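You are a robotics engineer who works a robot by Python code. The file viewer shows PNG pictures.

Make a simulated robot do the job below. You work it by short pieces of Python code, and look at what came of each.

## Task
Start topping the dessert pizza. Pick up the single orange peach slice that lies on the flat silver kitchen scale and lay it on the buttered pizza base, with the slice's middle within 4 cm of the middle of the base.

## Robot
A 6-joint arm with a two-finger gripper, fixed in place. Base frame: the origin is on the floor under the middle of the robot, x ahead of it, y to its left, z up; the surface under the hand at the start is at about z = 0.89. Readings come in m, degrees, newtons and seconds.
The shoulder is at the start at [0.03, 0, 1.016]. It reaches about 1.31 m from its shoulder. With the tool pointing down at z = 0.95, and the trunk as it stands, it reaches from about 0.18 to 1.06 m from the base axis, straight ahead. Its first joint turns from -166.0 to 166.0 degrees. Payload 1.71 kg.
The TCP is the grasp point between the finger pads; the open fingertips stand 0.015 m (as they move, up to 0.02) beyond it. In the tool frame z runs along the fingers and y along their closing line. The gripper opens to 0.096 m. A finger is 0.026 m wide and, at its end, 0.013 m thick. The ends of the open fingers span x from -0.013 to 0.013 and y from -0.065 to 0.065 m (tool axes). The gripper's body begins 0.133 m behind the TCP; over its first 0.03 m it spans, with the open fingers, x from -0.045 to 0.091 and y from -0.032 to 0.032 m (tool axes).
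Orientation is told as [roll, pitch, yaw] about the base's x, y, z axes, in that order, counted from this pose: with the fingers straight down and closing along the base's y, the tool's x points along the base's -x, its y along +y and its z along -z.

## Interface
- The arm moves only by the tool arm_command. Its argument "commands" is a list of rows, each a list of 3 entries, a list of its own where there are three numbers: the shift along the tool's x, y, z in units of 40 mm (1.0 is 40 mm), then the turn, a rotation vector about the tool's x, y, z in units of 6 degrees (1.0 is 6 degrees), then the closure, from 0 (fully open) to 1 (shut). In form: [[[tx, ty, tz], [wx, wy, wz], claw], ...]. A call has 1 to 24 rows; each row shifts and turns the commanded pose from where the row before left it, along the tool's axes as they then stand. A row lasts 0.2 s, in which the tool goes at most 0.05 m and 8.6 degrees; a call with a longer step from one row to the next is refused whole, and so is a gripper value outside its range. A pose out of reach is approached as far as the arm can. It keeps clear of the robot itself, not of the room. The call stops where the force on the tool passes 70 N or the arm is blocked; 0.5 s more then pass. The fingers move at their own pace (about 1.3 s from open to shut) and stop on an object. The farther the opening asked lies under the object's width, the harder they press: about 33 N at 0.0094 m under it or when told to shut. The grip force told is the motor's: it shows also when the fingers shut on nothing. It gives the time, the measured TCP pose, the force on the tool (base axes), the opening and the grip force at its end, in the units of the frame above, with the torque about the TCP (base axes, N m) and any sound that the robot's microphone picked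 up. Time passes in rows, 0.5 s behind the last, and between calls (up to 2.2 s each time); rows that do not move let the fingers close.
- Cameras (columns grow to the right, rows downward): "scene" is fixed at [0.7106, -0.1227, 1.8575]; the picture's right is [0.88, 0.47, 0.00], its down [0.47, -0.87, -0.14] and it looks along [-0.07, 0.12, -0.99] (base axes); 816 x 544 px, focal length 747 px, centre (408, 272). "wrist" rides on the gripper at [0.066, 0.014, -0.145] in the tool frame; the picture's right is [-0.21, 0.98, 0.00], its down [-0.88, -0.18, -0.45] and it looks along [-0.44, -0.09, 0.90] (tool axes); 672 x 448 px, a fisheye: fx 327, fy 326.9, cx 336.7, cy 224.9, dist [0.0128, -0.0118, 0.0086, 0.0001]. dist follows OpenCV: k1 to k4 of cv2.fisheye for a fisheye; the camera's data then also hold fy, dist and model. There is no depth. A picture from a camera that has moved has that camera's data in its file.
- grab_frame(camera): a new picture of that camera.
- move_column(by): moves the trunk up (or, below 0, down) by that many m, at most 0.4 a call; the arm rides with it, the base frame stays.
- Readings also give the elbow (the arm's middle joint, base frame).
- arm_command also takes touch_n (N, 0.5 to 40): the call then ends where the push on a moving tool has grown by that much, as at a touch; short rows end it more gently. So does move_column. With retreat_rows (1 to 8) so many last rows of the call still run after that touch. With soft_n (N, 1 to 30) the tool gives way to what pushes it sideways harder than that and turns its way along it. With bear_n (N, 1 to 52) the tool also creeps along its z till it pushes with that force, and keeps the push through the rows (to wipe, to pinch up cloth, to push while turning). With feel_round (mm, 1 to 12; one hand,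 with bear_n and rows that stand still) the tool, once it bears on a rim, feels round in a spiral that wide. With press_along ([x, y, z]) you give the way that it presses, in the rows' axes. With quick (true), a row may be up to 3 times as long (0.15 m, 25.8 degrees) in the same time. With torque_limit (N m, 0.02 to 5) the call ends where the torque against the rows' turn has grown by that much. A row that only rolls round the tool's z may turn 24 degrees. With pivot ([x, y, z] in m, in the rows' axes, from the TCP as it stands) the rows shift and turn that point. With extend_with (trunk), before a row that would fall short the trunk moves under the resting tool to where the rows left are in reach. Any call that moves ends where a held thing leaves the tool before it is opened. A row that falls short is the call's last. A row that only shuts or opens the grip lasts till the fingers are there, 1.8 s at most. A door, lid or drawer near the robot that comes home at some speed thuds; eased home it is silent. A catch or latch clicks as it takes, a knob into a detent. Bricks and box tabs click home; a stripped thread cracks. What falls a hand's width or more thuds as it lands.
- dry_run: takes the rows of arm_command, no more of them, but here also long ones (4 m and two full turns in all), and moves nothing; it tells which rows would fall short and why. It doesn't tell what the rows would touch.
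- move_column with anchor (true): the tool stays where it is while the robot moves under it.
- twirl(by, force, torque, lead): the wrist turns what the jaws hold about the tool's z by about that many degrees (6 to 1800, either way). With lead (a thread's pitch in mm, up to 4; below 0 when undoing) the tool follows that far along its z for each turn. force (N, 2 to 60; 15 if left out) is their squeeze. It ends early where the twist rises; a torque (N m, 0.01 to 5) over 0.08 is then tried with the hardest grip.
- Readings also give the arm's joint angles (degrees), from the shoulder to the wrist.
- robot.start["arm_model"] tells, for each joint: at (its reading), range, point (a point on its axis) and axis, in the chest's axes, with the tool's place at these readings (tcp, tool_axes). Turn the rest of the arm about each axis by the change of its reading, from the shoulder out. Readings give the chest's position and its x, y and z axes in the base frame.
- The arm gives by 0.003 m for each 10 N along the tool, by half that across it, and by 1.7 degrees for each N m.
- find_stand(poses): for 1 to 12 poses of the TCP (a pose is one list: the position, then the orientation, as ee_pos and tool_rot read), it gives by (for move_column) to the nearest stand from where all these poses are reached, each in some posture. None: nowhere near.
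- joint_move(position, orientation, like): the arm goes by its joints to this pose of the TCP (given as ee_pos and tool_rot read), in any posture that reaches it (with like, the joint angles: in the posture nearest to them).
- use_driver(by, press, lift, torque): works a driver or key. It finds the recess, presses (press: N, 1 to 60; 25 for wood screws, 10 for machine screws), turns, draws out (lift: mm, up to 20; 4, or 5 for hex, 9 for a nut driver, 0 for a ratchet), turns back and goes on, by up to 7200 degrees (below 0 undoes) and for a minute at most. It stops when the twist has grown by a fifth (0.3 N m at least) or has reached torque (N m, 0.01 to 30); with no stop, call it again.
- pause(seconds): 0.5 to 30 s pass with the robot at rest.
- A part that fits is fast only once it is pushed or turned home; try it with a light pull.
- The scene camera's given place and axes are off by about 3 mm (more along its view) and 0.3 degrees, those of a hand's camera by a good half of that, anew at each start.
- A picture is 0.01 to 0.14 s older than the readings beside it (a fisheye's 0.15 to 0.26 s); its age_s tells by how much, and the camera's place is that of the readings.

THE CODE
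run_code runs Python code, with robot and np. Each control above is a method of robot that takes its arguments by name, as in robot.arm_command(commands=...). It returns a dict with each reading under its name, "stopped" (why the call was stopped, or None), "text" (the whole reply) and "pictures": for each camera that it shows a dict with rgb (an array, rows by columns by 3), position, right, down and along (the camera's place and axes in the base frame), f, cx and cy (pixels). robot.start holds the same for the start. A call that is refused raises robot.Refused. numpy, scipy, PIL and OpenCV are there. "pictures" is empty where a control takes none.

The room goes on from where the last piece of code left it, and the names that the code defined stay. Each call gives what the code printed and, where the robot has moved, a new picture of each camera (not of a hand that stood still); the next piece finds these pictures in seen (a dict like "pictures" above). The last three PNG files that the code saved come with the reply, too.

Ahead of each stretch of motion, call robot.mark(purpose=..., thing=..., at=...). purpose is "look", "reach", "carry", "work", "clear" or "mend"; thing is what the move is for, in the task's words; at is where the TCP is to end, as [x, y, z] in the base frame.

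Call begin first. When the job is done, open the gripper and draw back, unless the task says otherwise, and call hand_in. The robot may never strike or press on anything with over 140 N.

Request:
begin()

```text
The code runs in /workdir/runs/start0.
time: 0.0
ee_pos: [0.5262, -0.2226, 1.1497]
tool_rot: [0.1, 0.2, 0.0]
force: [-0.5, -1.3, 0.5]
torque: [0.02, 0.04, 0.02]
width: 0.0957
finger_force: 0.1
joint angles: [25.2, -2.9, 0.0, 103.1, 0.3, 89.2, -25.1]
elbow: [0.0064, 0.0102, 1.5158]
trunk travel left (down, up): [-0.183, 0.207]
chest position: [0.0161, -0.0003, 1.015]
chest axes: [[0.9999, -0.0002, -0.0156], [0.0002, 1.0, 0.0], [0.0156, 0.0, 0.9999]]
at 0 s; pictures: scene, wrist
```

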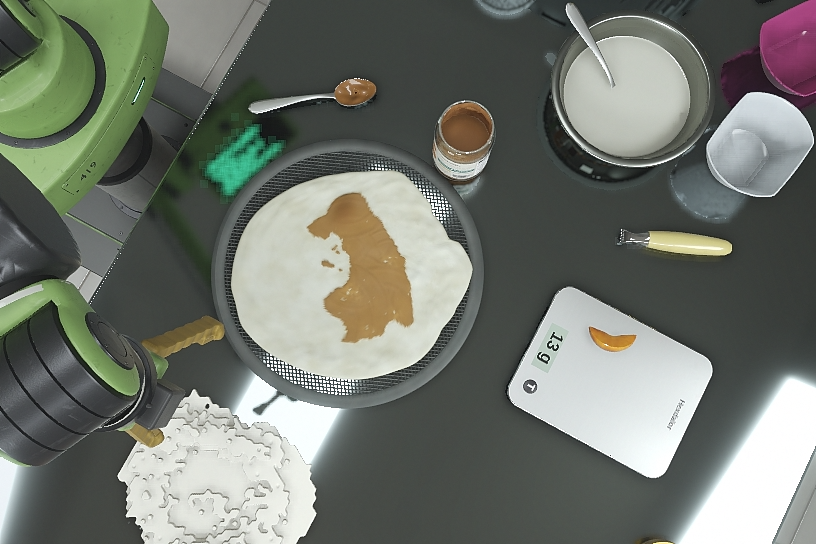

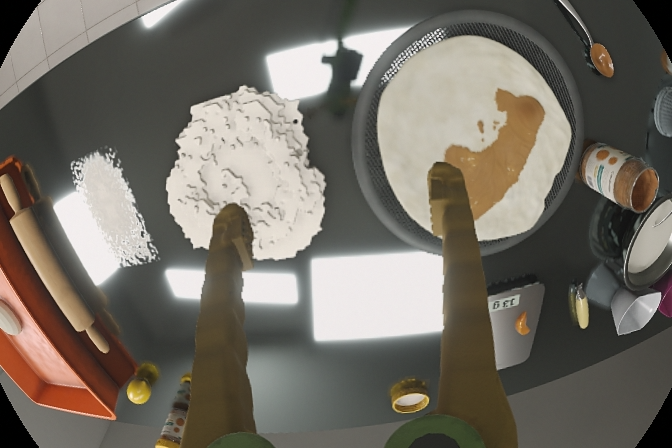

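```python
import cv2
from PIL import Image
S=robot.start
print({k:(v if k not in('pictures','text') else '') for k,v in S.items()})
for k,p in S['pictures'].items():
    print(k,{a:b for a,b in p.items() if a!='rgb'})
sc=S['pictures']['scene']; wr=S['pictures']['wrist']
def crop(p,x0,y0,x1,y1,s,name):
    im=Image.fromarray(np.asarray(p['rgb']).astype(np.uint8)).crop((x0,y0,x1,y1)).resize(((x1-x0)*s,(y1-y0)*s),Image.BICUBIC); im.save(name)
crop(sc,570,305,660,375,10,'a.png'); crop(wr,480,270,570,380,8,'b.png'); crop(sc,200,130,500,420,3,'c.png')
```

```text
{'stopped': None, 'text': '', 'time': 0.0, 'ee_pos': [0.5262, -0.2226, 1.1497], 'tool_rot': [0.1, 0.2, 0.0], 'force': [-0.5, -1.3, 0.5], 'torque': [0.02, 0.04, 0.02], 'width': 0.0957, 'finger_force': 0.1, 'joint angles': [25.2, -2.9, 0.0, 103.1, 0.3, 89.2, -25.1], 'elbow': [0.0064, 0.0102, 1.5158], 'trunk travel left (down, up)': [-0.183, 0.207], 'chest position': [0.0161, -0.0003, 1.015], 'chest axes': [[0.9999, -0.0002, -0.0156], [0.0002, 1.0, 0.0], [0.0156, 0.0, 0.9999]], 'pictures': '', 'arm_model': {'at': [25.17, -2.88, 0.0, 103.09, 0.32, 89.23, -25.15], 'range': [[-164.0, 164.0], [-52.0, 84.0], [0.0, 0.0], [28.0, 167.0], [-164.0, 164.0], [-115.0, 115.0], [-172.0, 172.0]], 'point': [[0.0169, 0.0, -0.1774], [0.0141, 0.0, 0.0006], [0.005, 0.0032, 0.1501], [-0.0163, 0.0107, 0.4988], [0.3915, -0.1802, 0.4008], [0.482, -0.2228, 0.4022], [0.4839, -0.2228, 0.3372]], 'axis': [[0.0156, 0.0, -0.9999], [0.0, 0.0, 0.0], [0.0, 0.0, 0.0], [0.0, 0.0, 0.0], [0.905, -0.4253, 0.0141], [0.4252, 0.905, 0.0122], [0.0301, -0.0007, -0.9996]], 'slides': [False, False, False, False, False, False, False], 'tcp': [0.4896, -0.2229, 0.1503], 'tool_axes': [[-0.9996, 0.0004, -0.0301], [0.0004, 1.0, -0.0007], [0.0301, -0.0007, -0.9996]]}}
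scene {'position': array([ 0.7106, -0.1227,  1.8575]), 'right': array([0.8821, 0.471 , 0.    ]), 'down': array([ 0.4663, -0.8734, -0.1405]), 'along': array([-0.0662,  0.124 , -0.9901]), 'f': 747.3, 'cx': 408.0, 'cy': 272.0, 'age_s': 0.05}
wrist {'position': array([ 0.4596, -0.2111,  1.2951]), 'right': array([ 0.2069,  0.9783, -0.0015]), 'down': array([ 0.8767, -0.1848,  0.4441]), 'along': array([ 0.4342, -0.0932, -0.896 ]), 'f': 327.0, 'cx': 336.7, 'cy': 224.9, 'fy': 326.9, 'dist': array([ 0.0128, -0.0118,  0.0086,  0.0001]), 'model': 'fisheye', 'age_s': 0.214}
at 0 s; pictures: a.png, b.png, c.png
```

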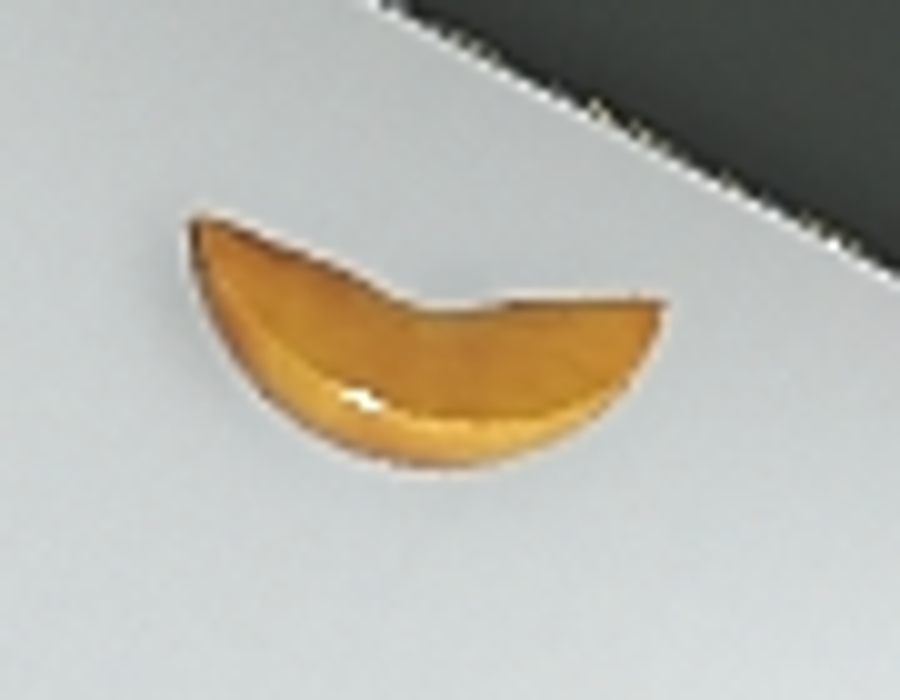

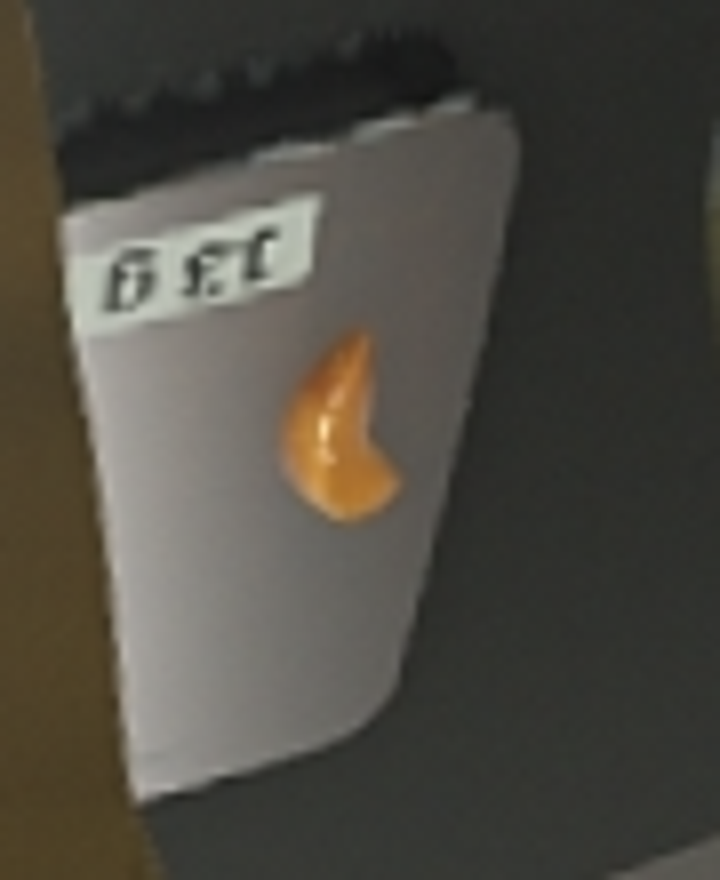

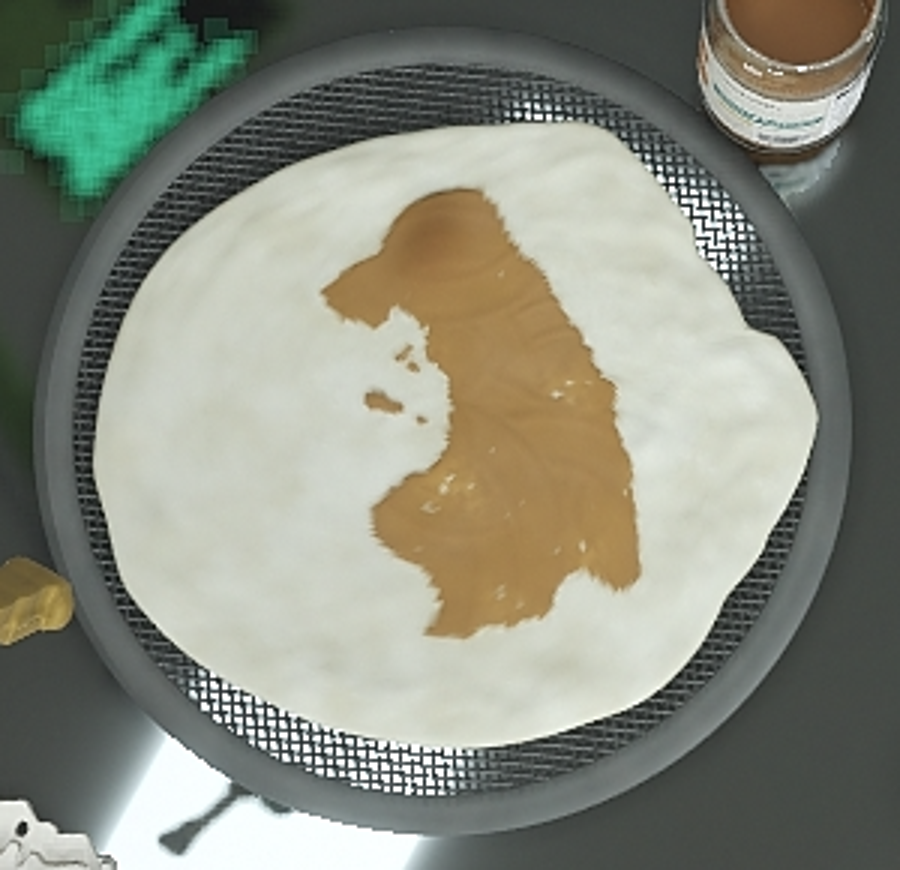

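```python
from scipy.spatial.transform import Rotation as Rot
def ray(p,u,v):
    if p.get('model')=='fisheye':
        K=np.array([[p['f'],0,p['cx']],[0,p['fy'],p['cy']],[0,0,1.]])
        x,y=cv2.fisheye.undistortPoints(np.array([[[u,v]]],float),K,np.array(p['dist'],float))[0,0]
    else: x,y=(u-p['cx'])/p['f'],(v-p['cy'])/p['f']
    d=x*np.array(p['right'])+y*np.array(p['down'])+np.array(p['along'])
    return np.array(p['position']),d/np.linalg.norm(d)
def onz(p,u,v,z):
    o,d=ray(p,u,v); return o+d*(z-o[2])/d[2]
def tri(*rs):
    A=sum(np.eye(3)-np.outer(d,d) for o,d in rs); b=sum((np.eye(3)-np.outer(d,d))@o for o,d in rs)
    X=np.linalg.solve(A,b); return X.round(4),[round(float(np.linalg.norm(np.cross(X-o,d))),4) for o,d in rs]
def proj(p,X):
    q=np.array(X)-p['position']; c=np.array([q@p['right'],q@p['down'],q@p['along']])
    if p.get('model')=='fisheye':
        K=np.array([[p['f'],0,p['cx']],[0,p['fy'],p['cy']],[0,0,1.]])
        return cv2.fisheye.distortPoints(np.array([[c[:2]/c[2]]]),K,np.array(p['dist'],float))[0,0]
    return np.array([p['cx']+p['f']*c[0]/c[2],p['cy']+p['f']*c[1]/c[2]])
print('tip1',tri(ray(sc,589.3,326.7),ray(wr,525.3,311)))
print('tip2',tri(ray(sc,636.6,335.1),ray(wr,530.2,330.3)))
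crop(sc,500,280,600,400,8,'a.png'); crop(wr,420,70,560,230,6,'b.png')
rgb=np.asarray(sc['rgb']).astype(np.uint8)
m=((rgb[...,0]>140)).astype(np.uint8)
m=cv2.morphologyEx(m,cv2.MORPH_OPEN,np.ones((7,7),np.uint8))
n,l,st,ce=cv2.connectedComponentsWithStats(m); i=l[270,300]; print(st[i],ce[i])
cs,_=cv2.findContours((l==i).astype(np.uint8),cv2.RETR_EXTERNAL,cv2.CHAIN_APPROX_NONE)
P=np.array([onz(sc,u+.5,v+.5,0.9)[:2] for u,v in cs[0][:,0]],np.float32)
M=cv2.moments(P); print(M['m10']/M['m00'],M['m01']/M['m00'],P.min(0),P.max(0))
```

```text
tip1 (array([0.8829, 0.0423, 0.9103]), [0.0001, 0.0001])
tip2 (array([0.9397, 0.0613, 0.9117]), [0.0007, 0.0007])
[  231   171   241   209 37790] [348.18430802 275.97245303]
0.5799661704320154 -0.041015533735306586 [ 0.43219182 -0.18026593] [0.7246527  0.10896368]
at 0 s; pictures: a.png, b.png
```

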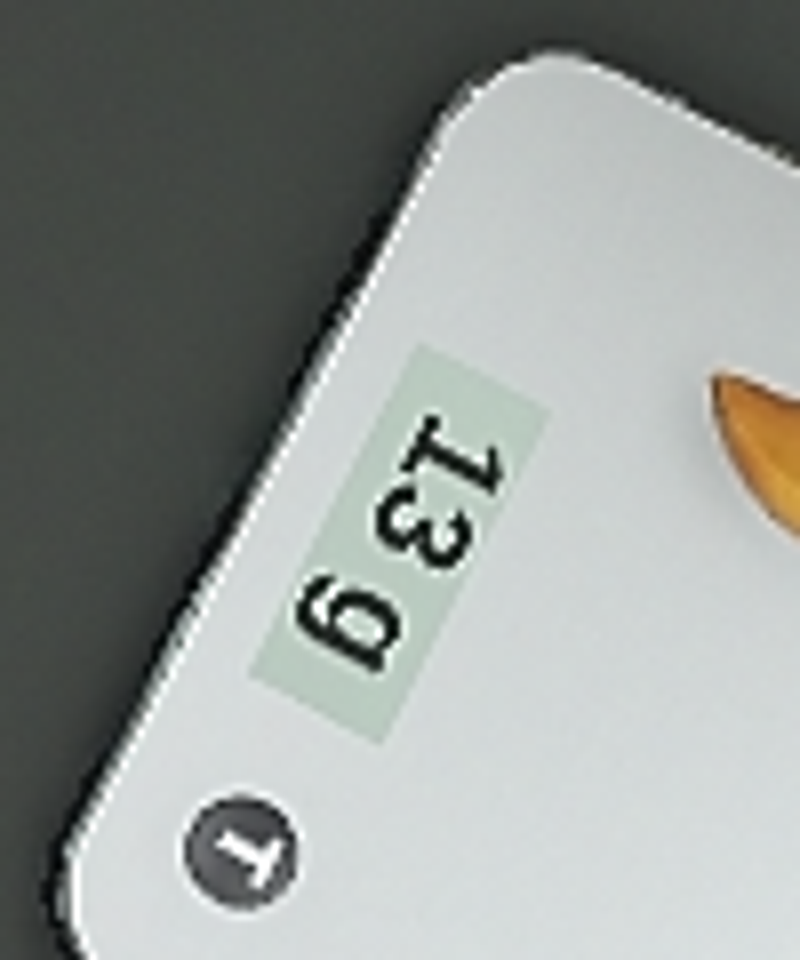

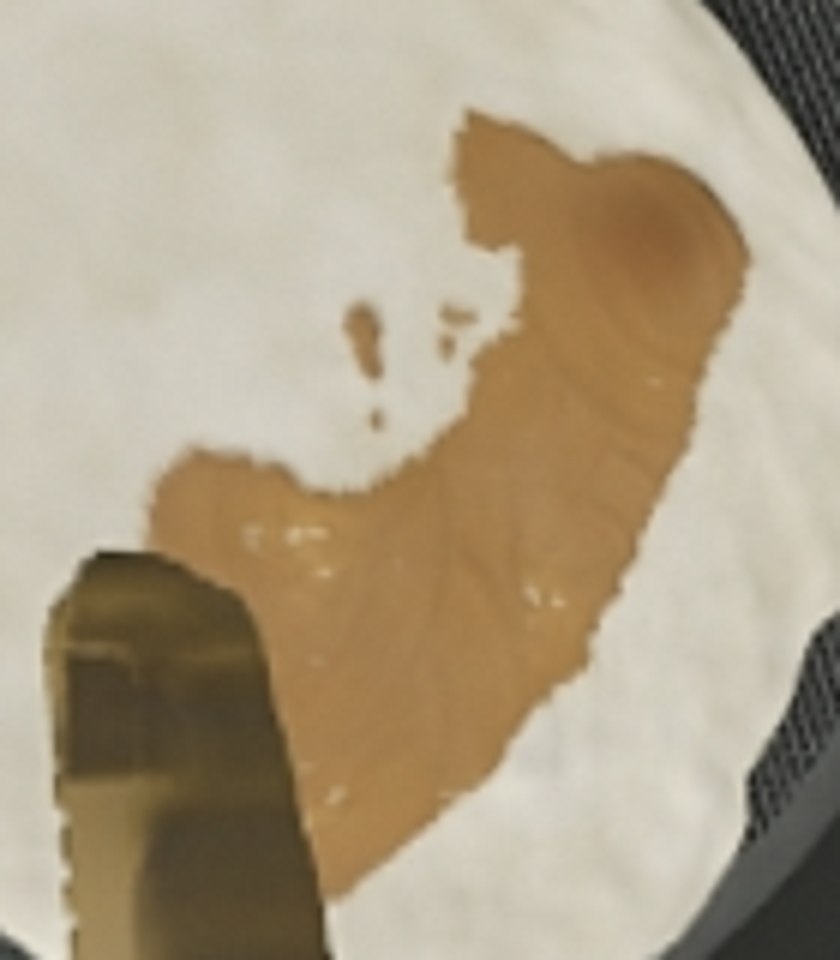

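```python
print('disp1',tri(ray(sc,500+421/8,280+342/8),ray(wr,480+322/8,270+194/8)))
print('disp2',tri(ray(sc,500+552/8,280+410/8),ray(wr,480+311/8,270+272/8)))
print('dot',tri(ray(sc,200+421/3,130+420/3),ray(wr,420+377/6,70+419/6)))
print('blob',tri(ray(sc,200+382/3,130+402/3),ray(wr,420+365/6,70+335/6)))
print('corner',tri(ray(sc,200+321/3,130+293/3),ray(wr,420+469/6,70+110/6)))
for n_,(u,v,z) in dict(inner=(613.7,335.8,.912),ridge=(612,346.8,.922),outer=(611,351.6,.91)).items(): print(n_,onz(sc,u,v,z))
R0=np.diag([-1.,1,-1])
def Rof(rpy): return Rot.from_euler('xyz',rpy,degrees=True).as_matrix()@R0
def rows_from(p,R,poses):
    rows=[]
    for q,Q,c in poses:
        rows.append([(R.T@(q-p)/.04).tolist(),(np.degrees(Rot.from_matrix(R.T@Q).as_rotvec())/6).tolist(),float(c)]); p,R=q,Q
    return rows
def path(r,ctrl,rpy,c0,c1,n):
    from math import comb
    p=np.array(r['ee_pos']);R=Rof(r['tool_rot']);rv=Rot.from_matrix(R.T@Rof(rpy)).as_rotvec()
    C=[p]+[np.array(c,float) for c in ctrl];k=len(C)-1;po=[]
    for i in range(1,n+1):
        t=i/n;s=t*t*(3-2*t)
        po.append((sum(comb(k,j)*s**j*(1-s)**(k-j)*C[j] for j in range(k+1)),R@Rot.from_rotvec(rv*s).as_matrix(),c0+(c1-c0)*s))
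    return rows_from(p,R,po)
pre=[0.917,0.037,0.985]
rows=path(S,[[0.89,0.02,1.12],pre],[0,0,18.5],0,0.45,20)
print(max(np.linalg.norm(r[0])*40 for r in rows))
print(robot.dry_run(commands=rows+[[[0,0,1.6],[0,0,0],.45]])['text'])
```

```text
disp1 (array([0.8395, 0.0257, 0.9091]), [0.0006, 0.0006])
disp2 (array([0.8627, 0.026 , 0.9086]), [0.0008, 0.0008])
dot (array([ 0.5688, -0.0424,  0.9026]), [0.0005, 0.0005])
blob (array([ 0.5501, -0.0434,  0.9019]), [0.0006, 0.0006])
corner (array([ 0.504 , -0.0141,  0.9032]), [0.0007, 0.0007])
inner [0.91479224 0.04626677 0.912     ]
ridge [0.91674152 0.03116014 0.922     ]
outer [0.92090909 0.02711102 0.91      ]
44.84106518309409
every row is in reach
at 0 s; pictures: scene, wrist
```

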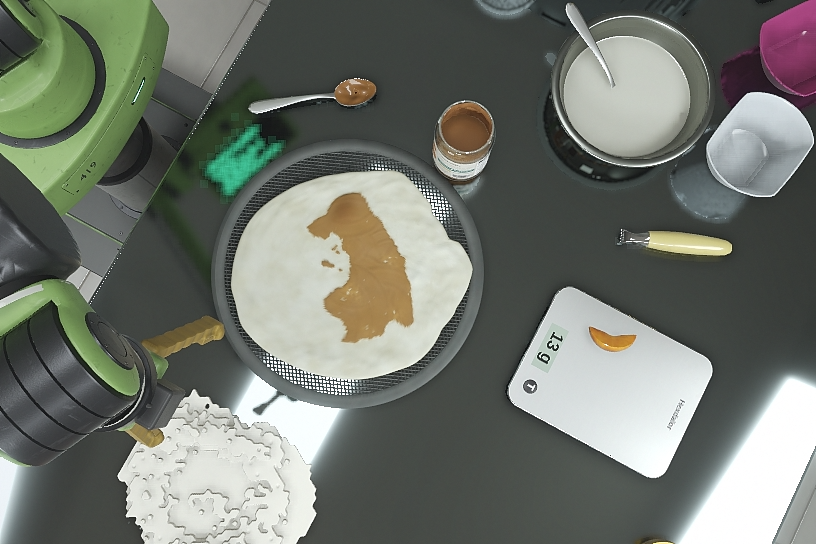

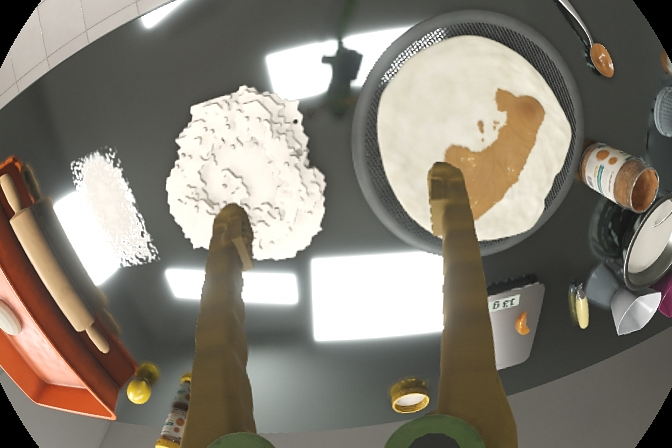

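```python
pre=[0.917,0.037,0.97]
rows=path(S,[[0.90,0.03,1.12],pre],[0,0,18.5],0,0.45,20)
print(max(np.linalg.norm(r[0])*40 for r in rows))
robot.mark(purpose="reach",thing="orange peach slice",at=pre)
r=robot.arm_command(commands=rows); print(r['text'])
```

```text
45.826544562466836
time: 5.2
ee_pos: [0.9169, 0.0377, 0.973]
tool_rot: [-0.1, -0.1, 18.4]
force: [0.3, 0.0, -0.8]
torque: [-0.03, 0.01, -0.01]
width: 0.0526
finger_force: 0.0
joint angles: [-2.4, 41.6, 0.0, 109.0, -0.1, 89.1, -15.9]
elbow: [0.3594, 0.0146, 1.3885]
joints allow a turn about the tool's z of: [180.0, -150.0]
trunk travel left (down, up): [-0.183, 0.207]
chest position: [0.0165, -0.0003, 1.015]
chest axes: [[0.9999, -0.0002, -0.016], [0.0002, 1.0, 0.0], [0.016, 0.0, 0.9999]]
at 5 s; pictures: scene, wrist
```

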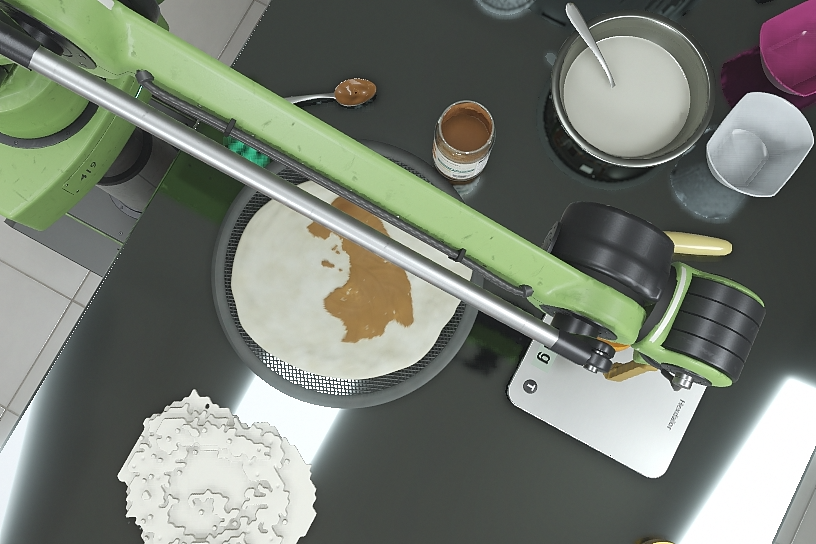

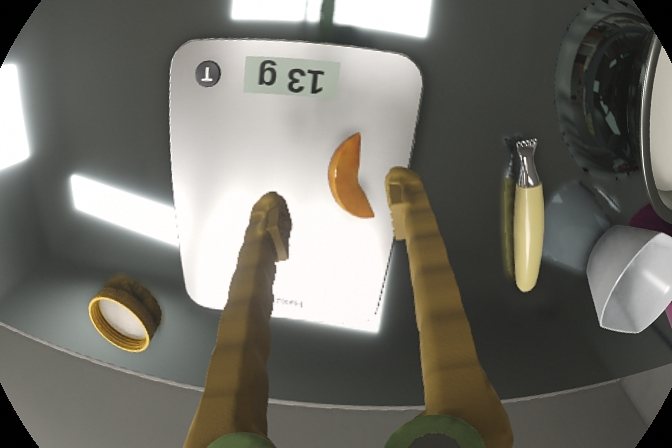

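```python
g=robot.grab_frame(camera='wrist'); print(g['text']); w2=g['pictures']['wrist']
print({a:b for a,b in w2.items() if a!='rgb'})
crop(w2,310,120,420,240,8,'a.png'); crop(w2,185,40,355,110,6,'b.png')
```

```text
taken
{'position': array([0.8493, 0.0281, 1.118 ]), 'right': array([-0.1116,  0.9938, -0.0015]), 'down': array([0.8902, 0.1006, 0.4443]), 'along': array([ 0.4416,  0.0483, -0.8959]), 'f': 327.0, 'cx': 336.7, 'cy': 224.9, 'fy': 326.9, 'dist': array([ 0.0128, -0.0118,  0.0086,  0.0001]), 'model': 'fisheye', 'age_s': 0.209}
at 5 s; pictures: a.png, b.png
```

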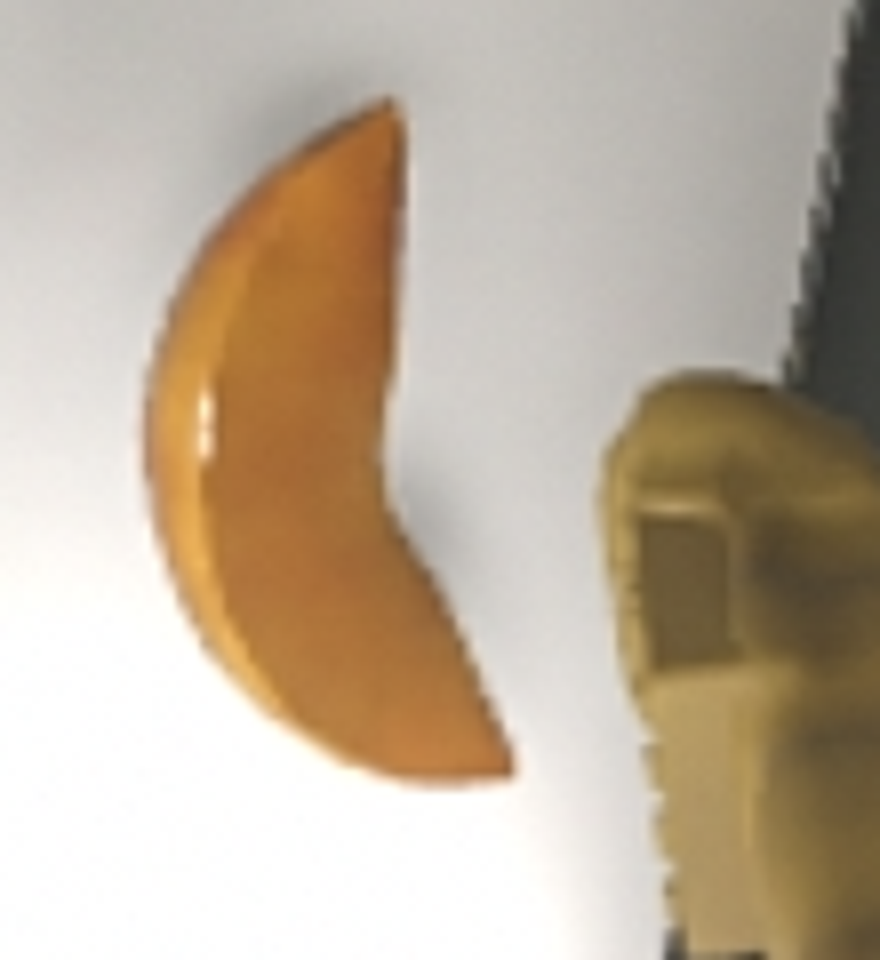

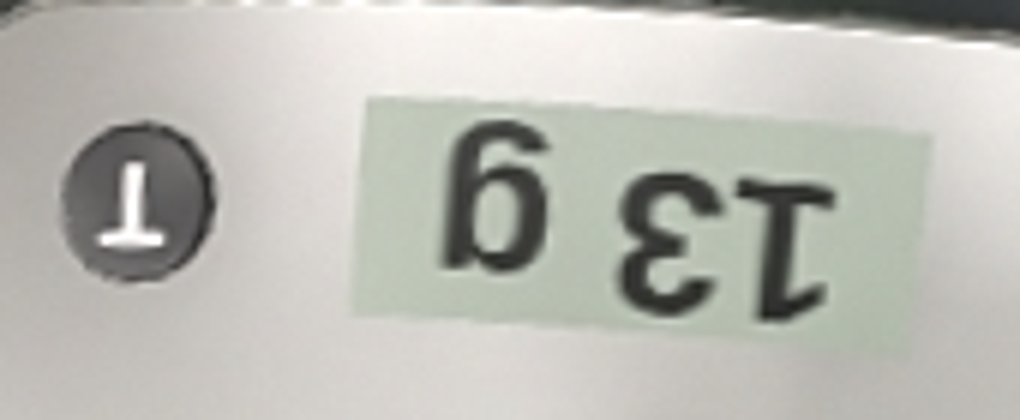

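```python
A=lambda x,y:(310+x/8,120+y/8); B=lambda x,y:(185+x/6,40+y/6)
F={'tip1':((589.3,326.7),(525.3,311),A(394,97)),'tip2':((636.6,335.1),(530.2,330.3),A(516,776)),
'd1':((500+421/8,280+342/8),(480+322/8,270+194/8),B(935,133)),'d2':((500+552/8,280+410/8),(480+311/8,270+272/8),B(905,356))}
for k,(a,b,c) in F.items():
    print(k,tri(ray(sc,*a),ray(wr,*b),ray(w2,*c)),'wrist only',tri(ray(wr,*b),ray(w2,*c)),'sc+w2',tri(ray(sc,*a),ray(w2,*c)))
print('d3',tri(ray(sc,500+248/8,280+676/8),ray(w2,*B(367,96))),'d4',tri(ray(sc,500+381/8,280+746/8),ray(w2,*B(351,315))))
for z in (.905,.91,.915):
    t1,t2=onz(w2,*A(394,97),z),onz(w2,*A(516,776),z)
    print(z,t1,t2,np.degrees(np.arctan2(*(t2-t1)[[1,0]])),'in',onz(w2,*A(385,470),z+.003),'out',onz(w2,*A(146,480),z+.003))
    print(' disp len',np.linalg.norm(onz(w2,*B(935,133),z)-onz(w2,*B(140,203),z)),np.linalg.norm(onz(sc,500+421/8,280+342/8,z)-onz(sc,500+241/8,280+853/8,z)))
Rn=Rof(r['tool_rot']);pn=np.array(r['ee_pos'])
im=np.asarray(w2['rgb']).astype(np.uint8)[110:290,230:450].copy(); im=cv2.resize(im,None,fx=5,fy=5,interpolation=cv2.INTER_CUBIC)
for dz,col,hw in ((0.018,(255,0,0),.0263),(0.973-0.911,(0,0,255),.0263),(0.973-0.911,(0,160,0),.011)):
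    for s in (-1,1):
        a,b=[tuple(((proj(w2,pn+Rn@np.array([x,s*hw,dz]))-[230,110])*5).astype(int).tolist()) for x in(-.013,.013)]
        cv2.line(im,a,b,col,2)
Image.fromarray(im).save('a.png')
```

```text
tip1 (array([0.8844, 0.0442, 0.9083]), [0.0018, 0.001, 0.0022]) wrist only (array([0.8857, 0.0454, 0.9072]), [0.0013, 0.0013]) sc+w2 (array([0.8917, 0.0502, 0.8648]), [0.0005, 0.0005])
tip2 (array([0.9412, 0.0629, 0.9106]), [0.0021, 0.0002, 0.0022]) wrist only (array([0.9439, 0.0651, 0.9079]), [0.0005, 0.0005]) sc+w2 (array([0.9387, 0.0616, 0.918 ]), [0.002, 0.002])
d1 (array([0.841 , 0.0275, 0.9065]), [0.0021, 0.0006, 0.002]) wrist only (array([0.8418, 0.0288, 0.9061]), [0.0008, 0.0008]) sc+w2 (array([0.8416, 0.0288, 0.8911]), [0.0011, 0.0011])
d2 (array([0.8646, 0.0277, 0.906 ]), [0.0022, 0.0006, 0.0017]) wrist only (array([0.8658, 0.029 , 0.9053]), [0.0002, 0.0002]) sc+w2 (array([0.8672, 0.0293, 0.8831]), [0.0002, 0.0002])
d3 (array([ 0.8411, -0.0336,  0.896 ]), [0.0, 0.0]) d4 (array([ 0.8656, -0.0336,  0.8958]), [0.0008, 0.0008])
0.905 [0.88541057 0.04666872 0.905     ] [0.9449022 0.0659748 0.905    ] 17.979152391711924 in [0.91663629 0.04990769 0.908     ] out [0.91981995 0.02997618 0.908     ]
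 disp len 0.08694323108088856 0.08610594217373771
0.91 [0.8845629  0.04623284 0.91      ] [0.94265801 0.06508572 0.91      ] 17.97915239171192 in [0.91503304 0.04938846 0.913     ] out [0.9181409 0.0299315 0.913    ]
 disp len 0.08490231016349681 0.08565394247728764
0.915 [0.88371523 0.04579695 0.915     ] [0.94041383 0.06419664 0.915     ] 17.979152391711917 in [0.9134298  0.04886923 0.918     ] out [0.91646186 0.02988683 0.918     ]
 disp len 0.08286138924610506 0.08520194278083756
at 5 s; pictures: a.png
```

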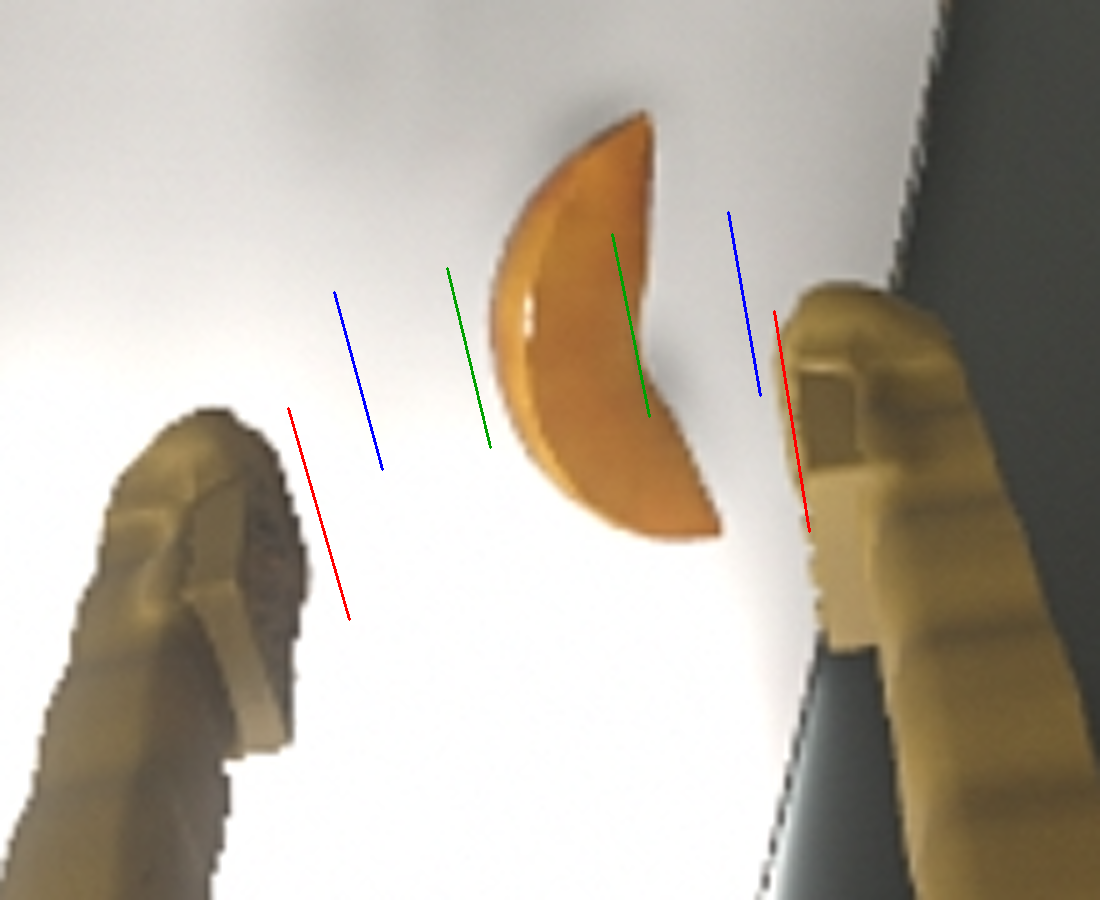

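```python
Rg=Rof([0,0,18.2]); xy=np.array([0.9172,0.0405])
zs=[0.968,0.963,0.958,0.953,0.948,0.943,0.938,0.934,0.9315]+list(np.arange(0.930,0.9205,-0.001))
po=[]
for i,z in enumerate(zs):
    s=min(1,(i+1)/5)
    po.append((np.r_[pn[:2]+(xy-pn[:2])*s,z],Rg,0.45+0.11*min(1,(i+1)/3)))
rows=rows_from(pn,Rn,po)
robot.mark(purpose="reach",thing="orange peach slice",at=[0.9172,0.0405,0.927])
r=robot.arm_command(commands=rows,touch_n=2.5); print(r['text'])
```

```text
time: 8.4
ee_pos: [0.915, 0.0388, 0.9272]
tool_rot: [0.0, 0.0, 18.4]
force: [0.7, 0.1, 0.9]
torque: [-0.02, -0.04, 0.04]
width: 0.0426
finger_force: 0.0
joint angles: [-2.6, 43.7, 0.0, 113.3, -0.1, 89.2, -15.7]
elbow: [0.3737, 0.0155, 1.3737]
joints allow a turn about the tool's z of: [180.0, -150.0]
trunk travel left (down, up): [-0.183, 0.207]
chest position: [0.0164, -0.0003, 1.015]
chest axes: [[0.9999, -0.0001, -0.0158], [0.0001, 1.0, 0.0], [0.0158, 0.0, 0.9999]]
stopped in row 13: the force on the tool changed by as much as was asked; the commanded pose now lies on the row's line, as far along as the tool got
at 8 s; pictures: scene, wrist
```

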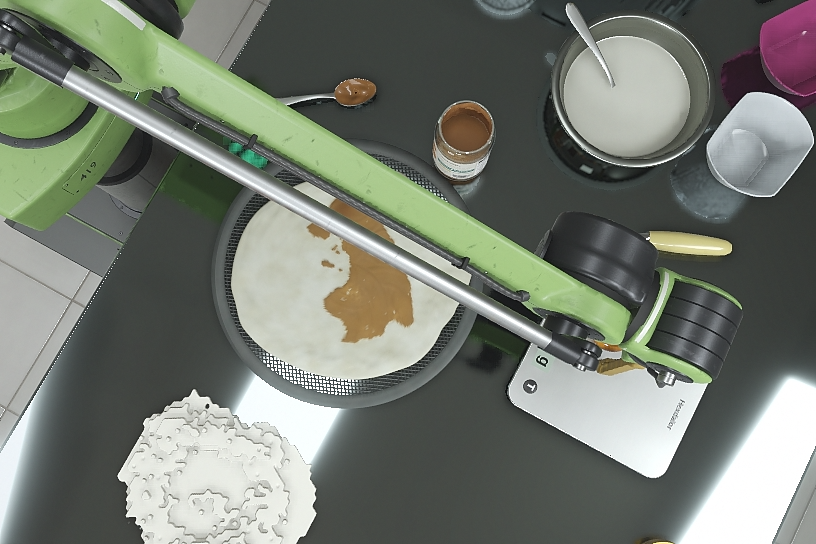

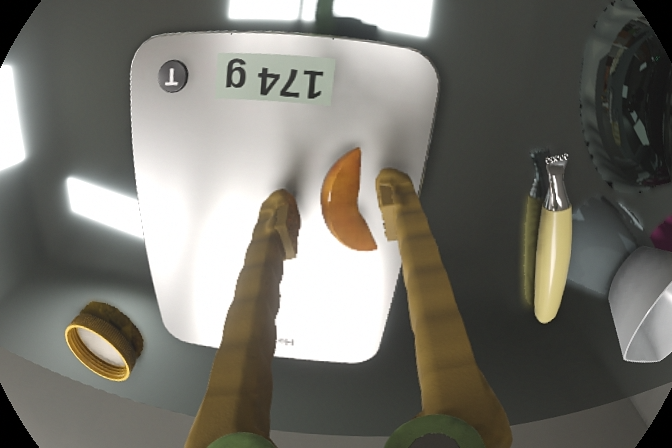

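```python
robot.mark(purpose="reach",thing="orange peach slice",at=[0.9155,0.0405,0.9287])
rows=[[[-0.001/.04,0.0015/.04,-0.0017/.04],[0,0,0],0.60]]+[[[0,0,0],[0,0,0],c] for c in (0.68,0.75,0.815,0.815)]
r=robot.arm_command(commands=rows); print(r['text'])
crop(r['pictures']['wrist'],250,120,440,290,5,'a.png')
```

```text
time: 10.1
ee_pos: [0.9166, 0.0414, 0.9291]
tool_rot: [0.0, 0.2, 18.2]
force: [-0.6, 0.1, -0.2]
mean force: [-0.12, 0.0, -0.1]
torque: [-0.02, -0.03, 0.03]
width: 0.0184
finger_force: 2.1
joint angles: [-2.7, 43.9, 0.0, 113.0, -0.1, 89.4, -15.6]
elbow: [0.3755, 0.0163, 1.3763]
joints allow a turn about the tool's z of: [180.0, -150.0]
trunk travel left (down, up): [-0.183, 0.207]
chest position: [0.0164, -0.0003, 1.015]
chest axes: [[0.9999, -0.0001, -0.0159], [0.0001, 1.0, 0.0], [0.0159, 0.0, 0.9999]]
Traceback (most recent call last):
  File "code8", line 4, in <module>
    crop(r['pictures']['wrist'],250,120,440,290,5,'a.png')
         ~~~~~~~~~~~~~^^^^^^^^^
KeyError: 'wrist'
at 10 s; pictures: scene, wrist
```

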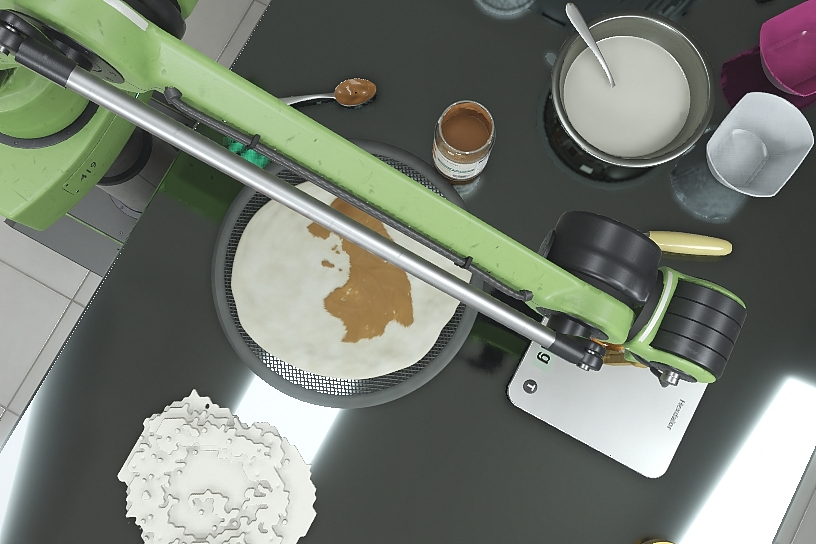

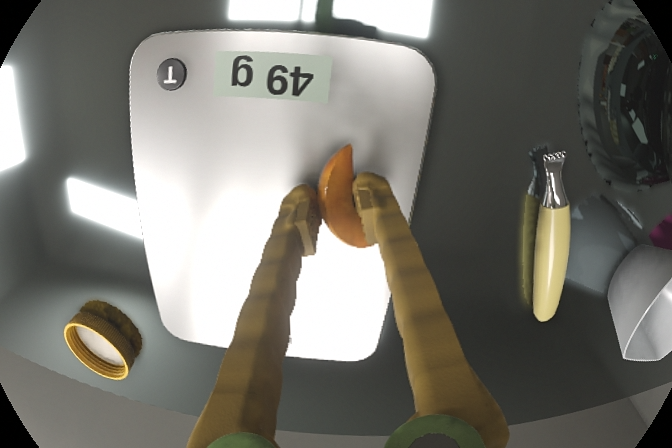

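```python
crop(seen['wrist'],270,130,410,270,7,'a.png')
```

```text
at 10 s; pictures: a.png
```

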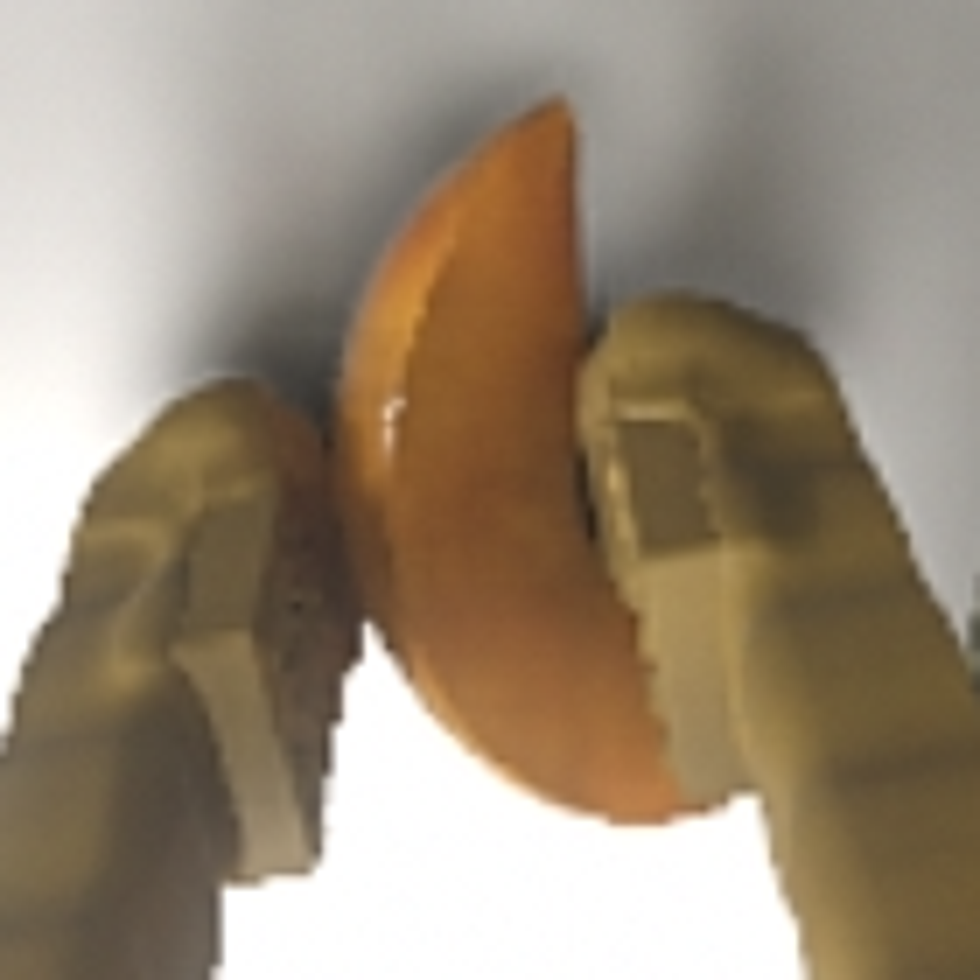

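```python
wg=seen['wrist']
robot.mark(purpose="carry",thing="orange peach slice",at=[0.914,0.041,0.957])
rows=path(r,[[0.9166,0.0414,0.947],[0.914,0.041,0.957]],r['tool_rot'],0.815,0.815,6)
r=robot.arm_command(commands=rows); print(r['text'])
w3=robot.grab_frame(camera='wrist')['pictures']['wrist']; crop(w3,270,130,410,270,7,'a.png')
```

```text
time: 11.8
ee_pos: [0.9144, 0.0394, 0.9567]
tool_rot: [0.0, 0.2, 18.2]
force: [-0.2, 0.3, -0.5]
torque: [0.02, 0.04, 0.01]
width: 0.0184
finger_force: 1.4
joint angles: [-2.7, 42.2, 0.0, 110.5, -0.1, 89.4, -15.6]
elbow: [0.3652, 0.017, 1.3886]
joints allow a turn about the tool's z of: [180.0, -150.0]
trunk travel left (down, up): [-0.183, 0.207]
chest position: [0.0165, -0.0003, 1.015]
chest axes: [[0.9999, -0.0001, -0.0159], [0.0001, 1.0, 0.0], [0.0159, 0.0, 0.9999]]
at 12 s; pictures: scene, wrist, a.png
```

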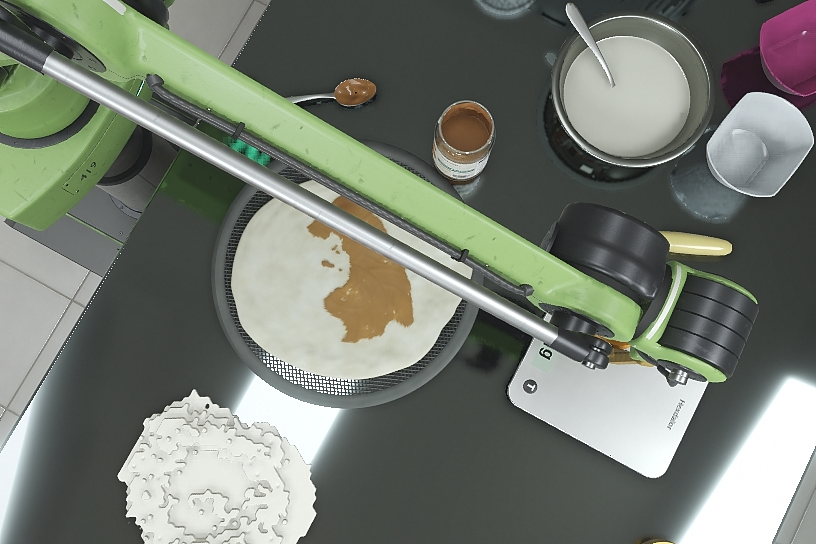

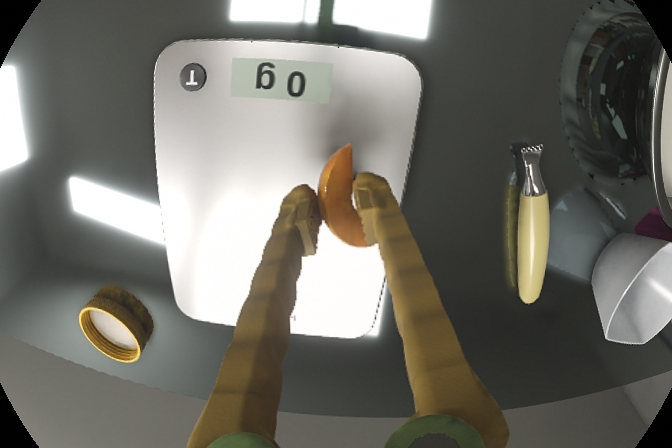

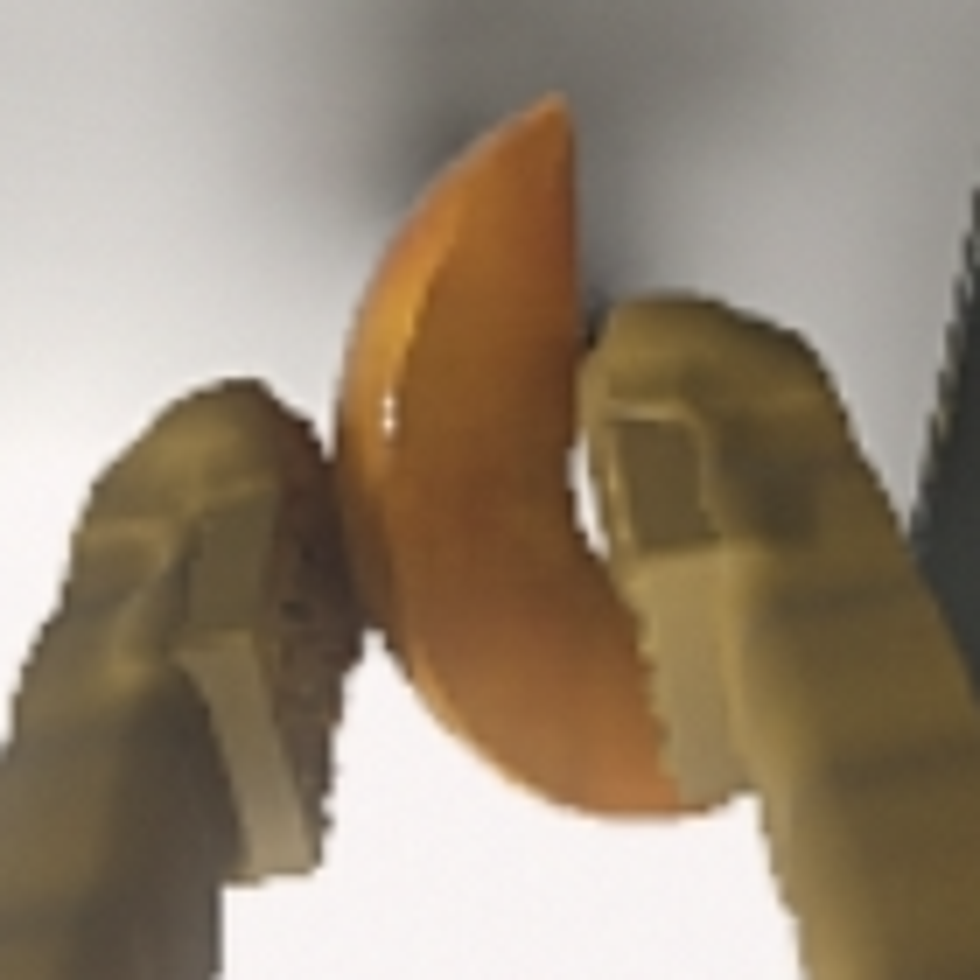

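```python
tgt=[0.587,-0.040,0.945]
robot.mark(purpose="carry",thing="orange peach slice",at=tgt)
rows=path(r,[[0.88,0.033,1.0],[0.60,-0.037,1.01],tgt],[0,0,18.2],0.815,0.815,20)
print(max(np.linalg.norm(x[0])*40 for x in rows))
r=robot.arm_command(commands=rows); print(r['text'])
w4=robot.grab_frame(camera='wrist')['pictures']['wrist']; crop(w4,260,60,440,260,5,'a.png')
```

```text
35.03638239562542
time: 16.0
ee_pos: [0.5874, -0.04, 0.9437]
tool_rot: [0.0, 0.1, 18.2]
force: [0.6, -1.0, 0.2]
torque: [0.02, 0.0, -0.01]
width: 0.0184
finger_force: 1.2
joint angles: [4.2, 10.7, 0.0, 130.9, 0.0, 89.3, -22.5]
elbow: [0.1233, -0.0067, 1.5051]
joints allow a turn about the tool's z of: [190.0, -150.0]
trunk travel left (down, up): [-0.183, 0.207]
chest position: [0.0163, -0.0003, 1.015]
chest axes: [[0.9999, 0.0, -0.0157], [0.0, 1.0, 0.0], [0.0157, 0.0, 0.9999]]
at 16 s; pictures: scene, wrist, a.png
```

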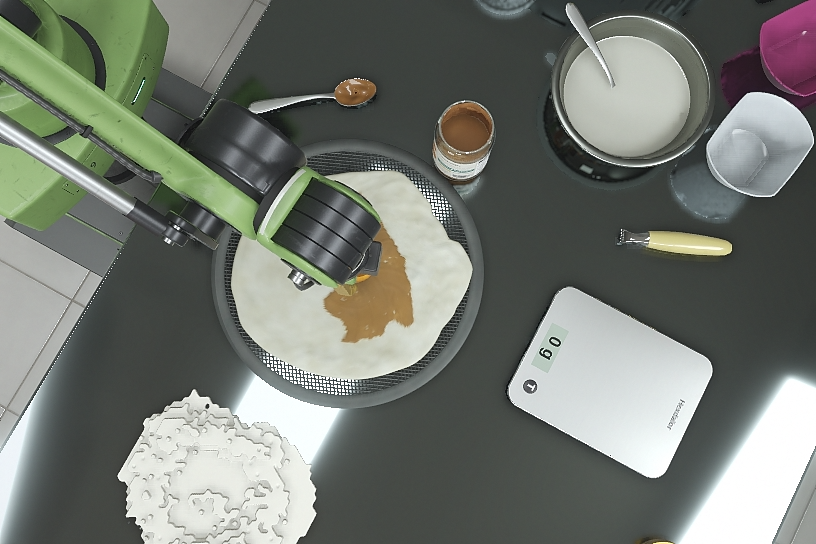

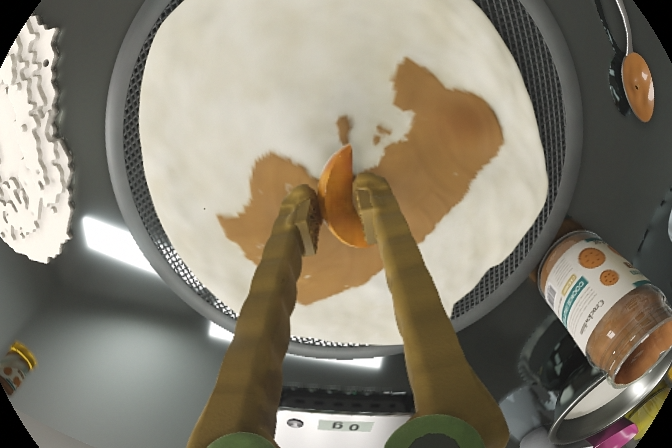

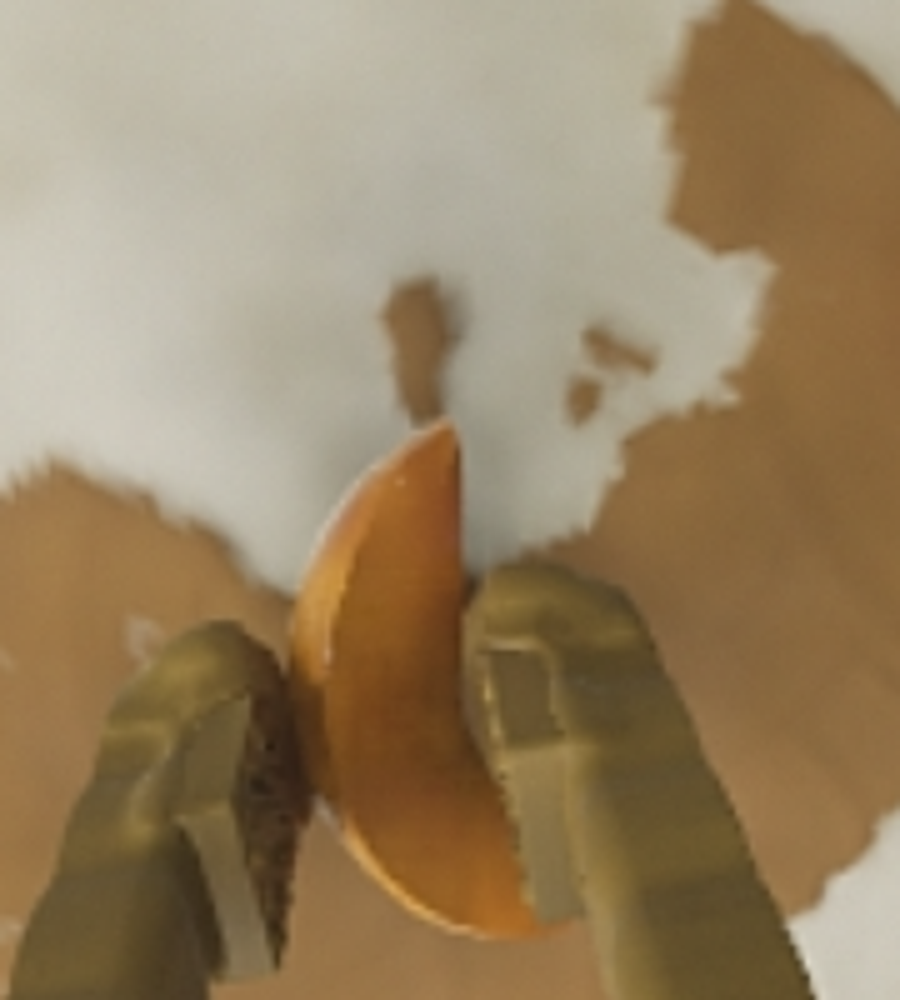

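```python
C=lambda x,y:(260+x/5,60+y/5)
print(tri(ray(wr,420+447/6,70+346/6),ray(w4,*C(582,398))))
print(tri(ray(wr,420+365/6,70+335/6),ray(w4,*C(420,340))))
print(tri(ray(wr,420+469/6,70+110/6),ray(w4,407,57)))
print('scale',tri(ray(w2,*B(905,356)),ray(w4,373,432)),tri(ray(w2,*B(935,133)),ray(w4,374,420)),tri(ray(w2,*B(367,96)),ray(w4,318.5,419.5)))
```

```text
(array([ 0.5573, -0.0198,  0.8926]), [0.0002, 0.0002])
(array([ 0.5523, -0.0404,  0.8937]), [0.0001, 0.0001])
(array([ 0.5049, -0.0094,  0.8937]), [0.0008, 0.0008])
scale (array([0.8652, 0.0302, 0.9078]), [0.0012, 0.0012]) (array([0.8415, 0.0289, 0.9046]), [0.0007, 0.0007]) (array([ 0.8417, -0.0313,  0.9067]), [0.0007, 0.0007])
at 16 s; pictures: none, as the robot has not moved
```

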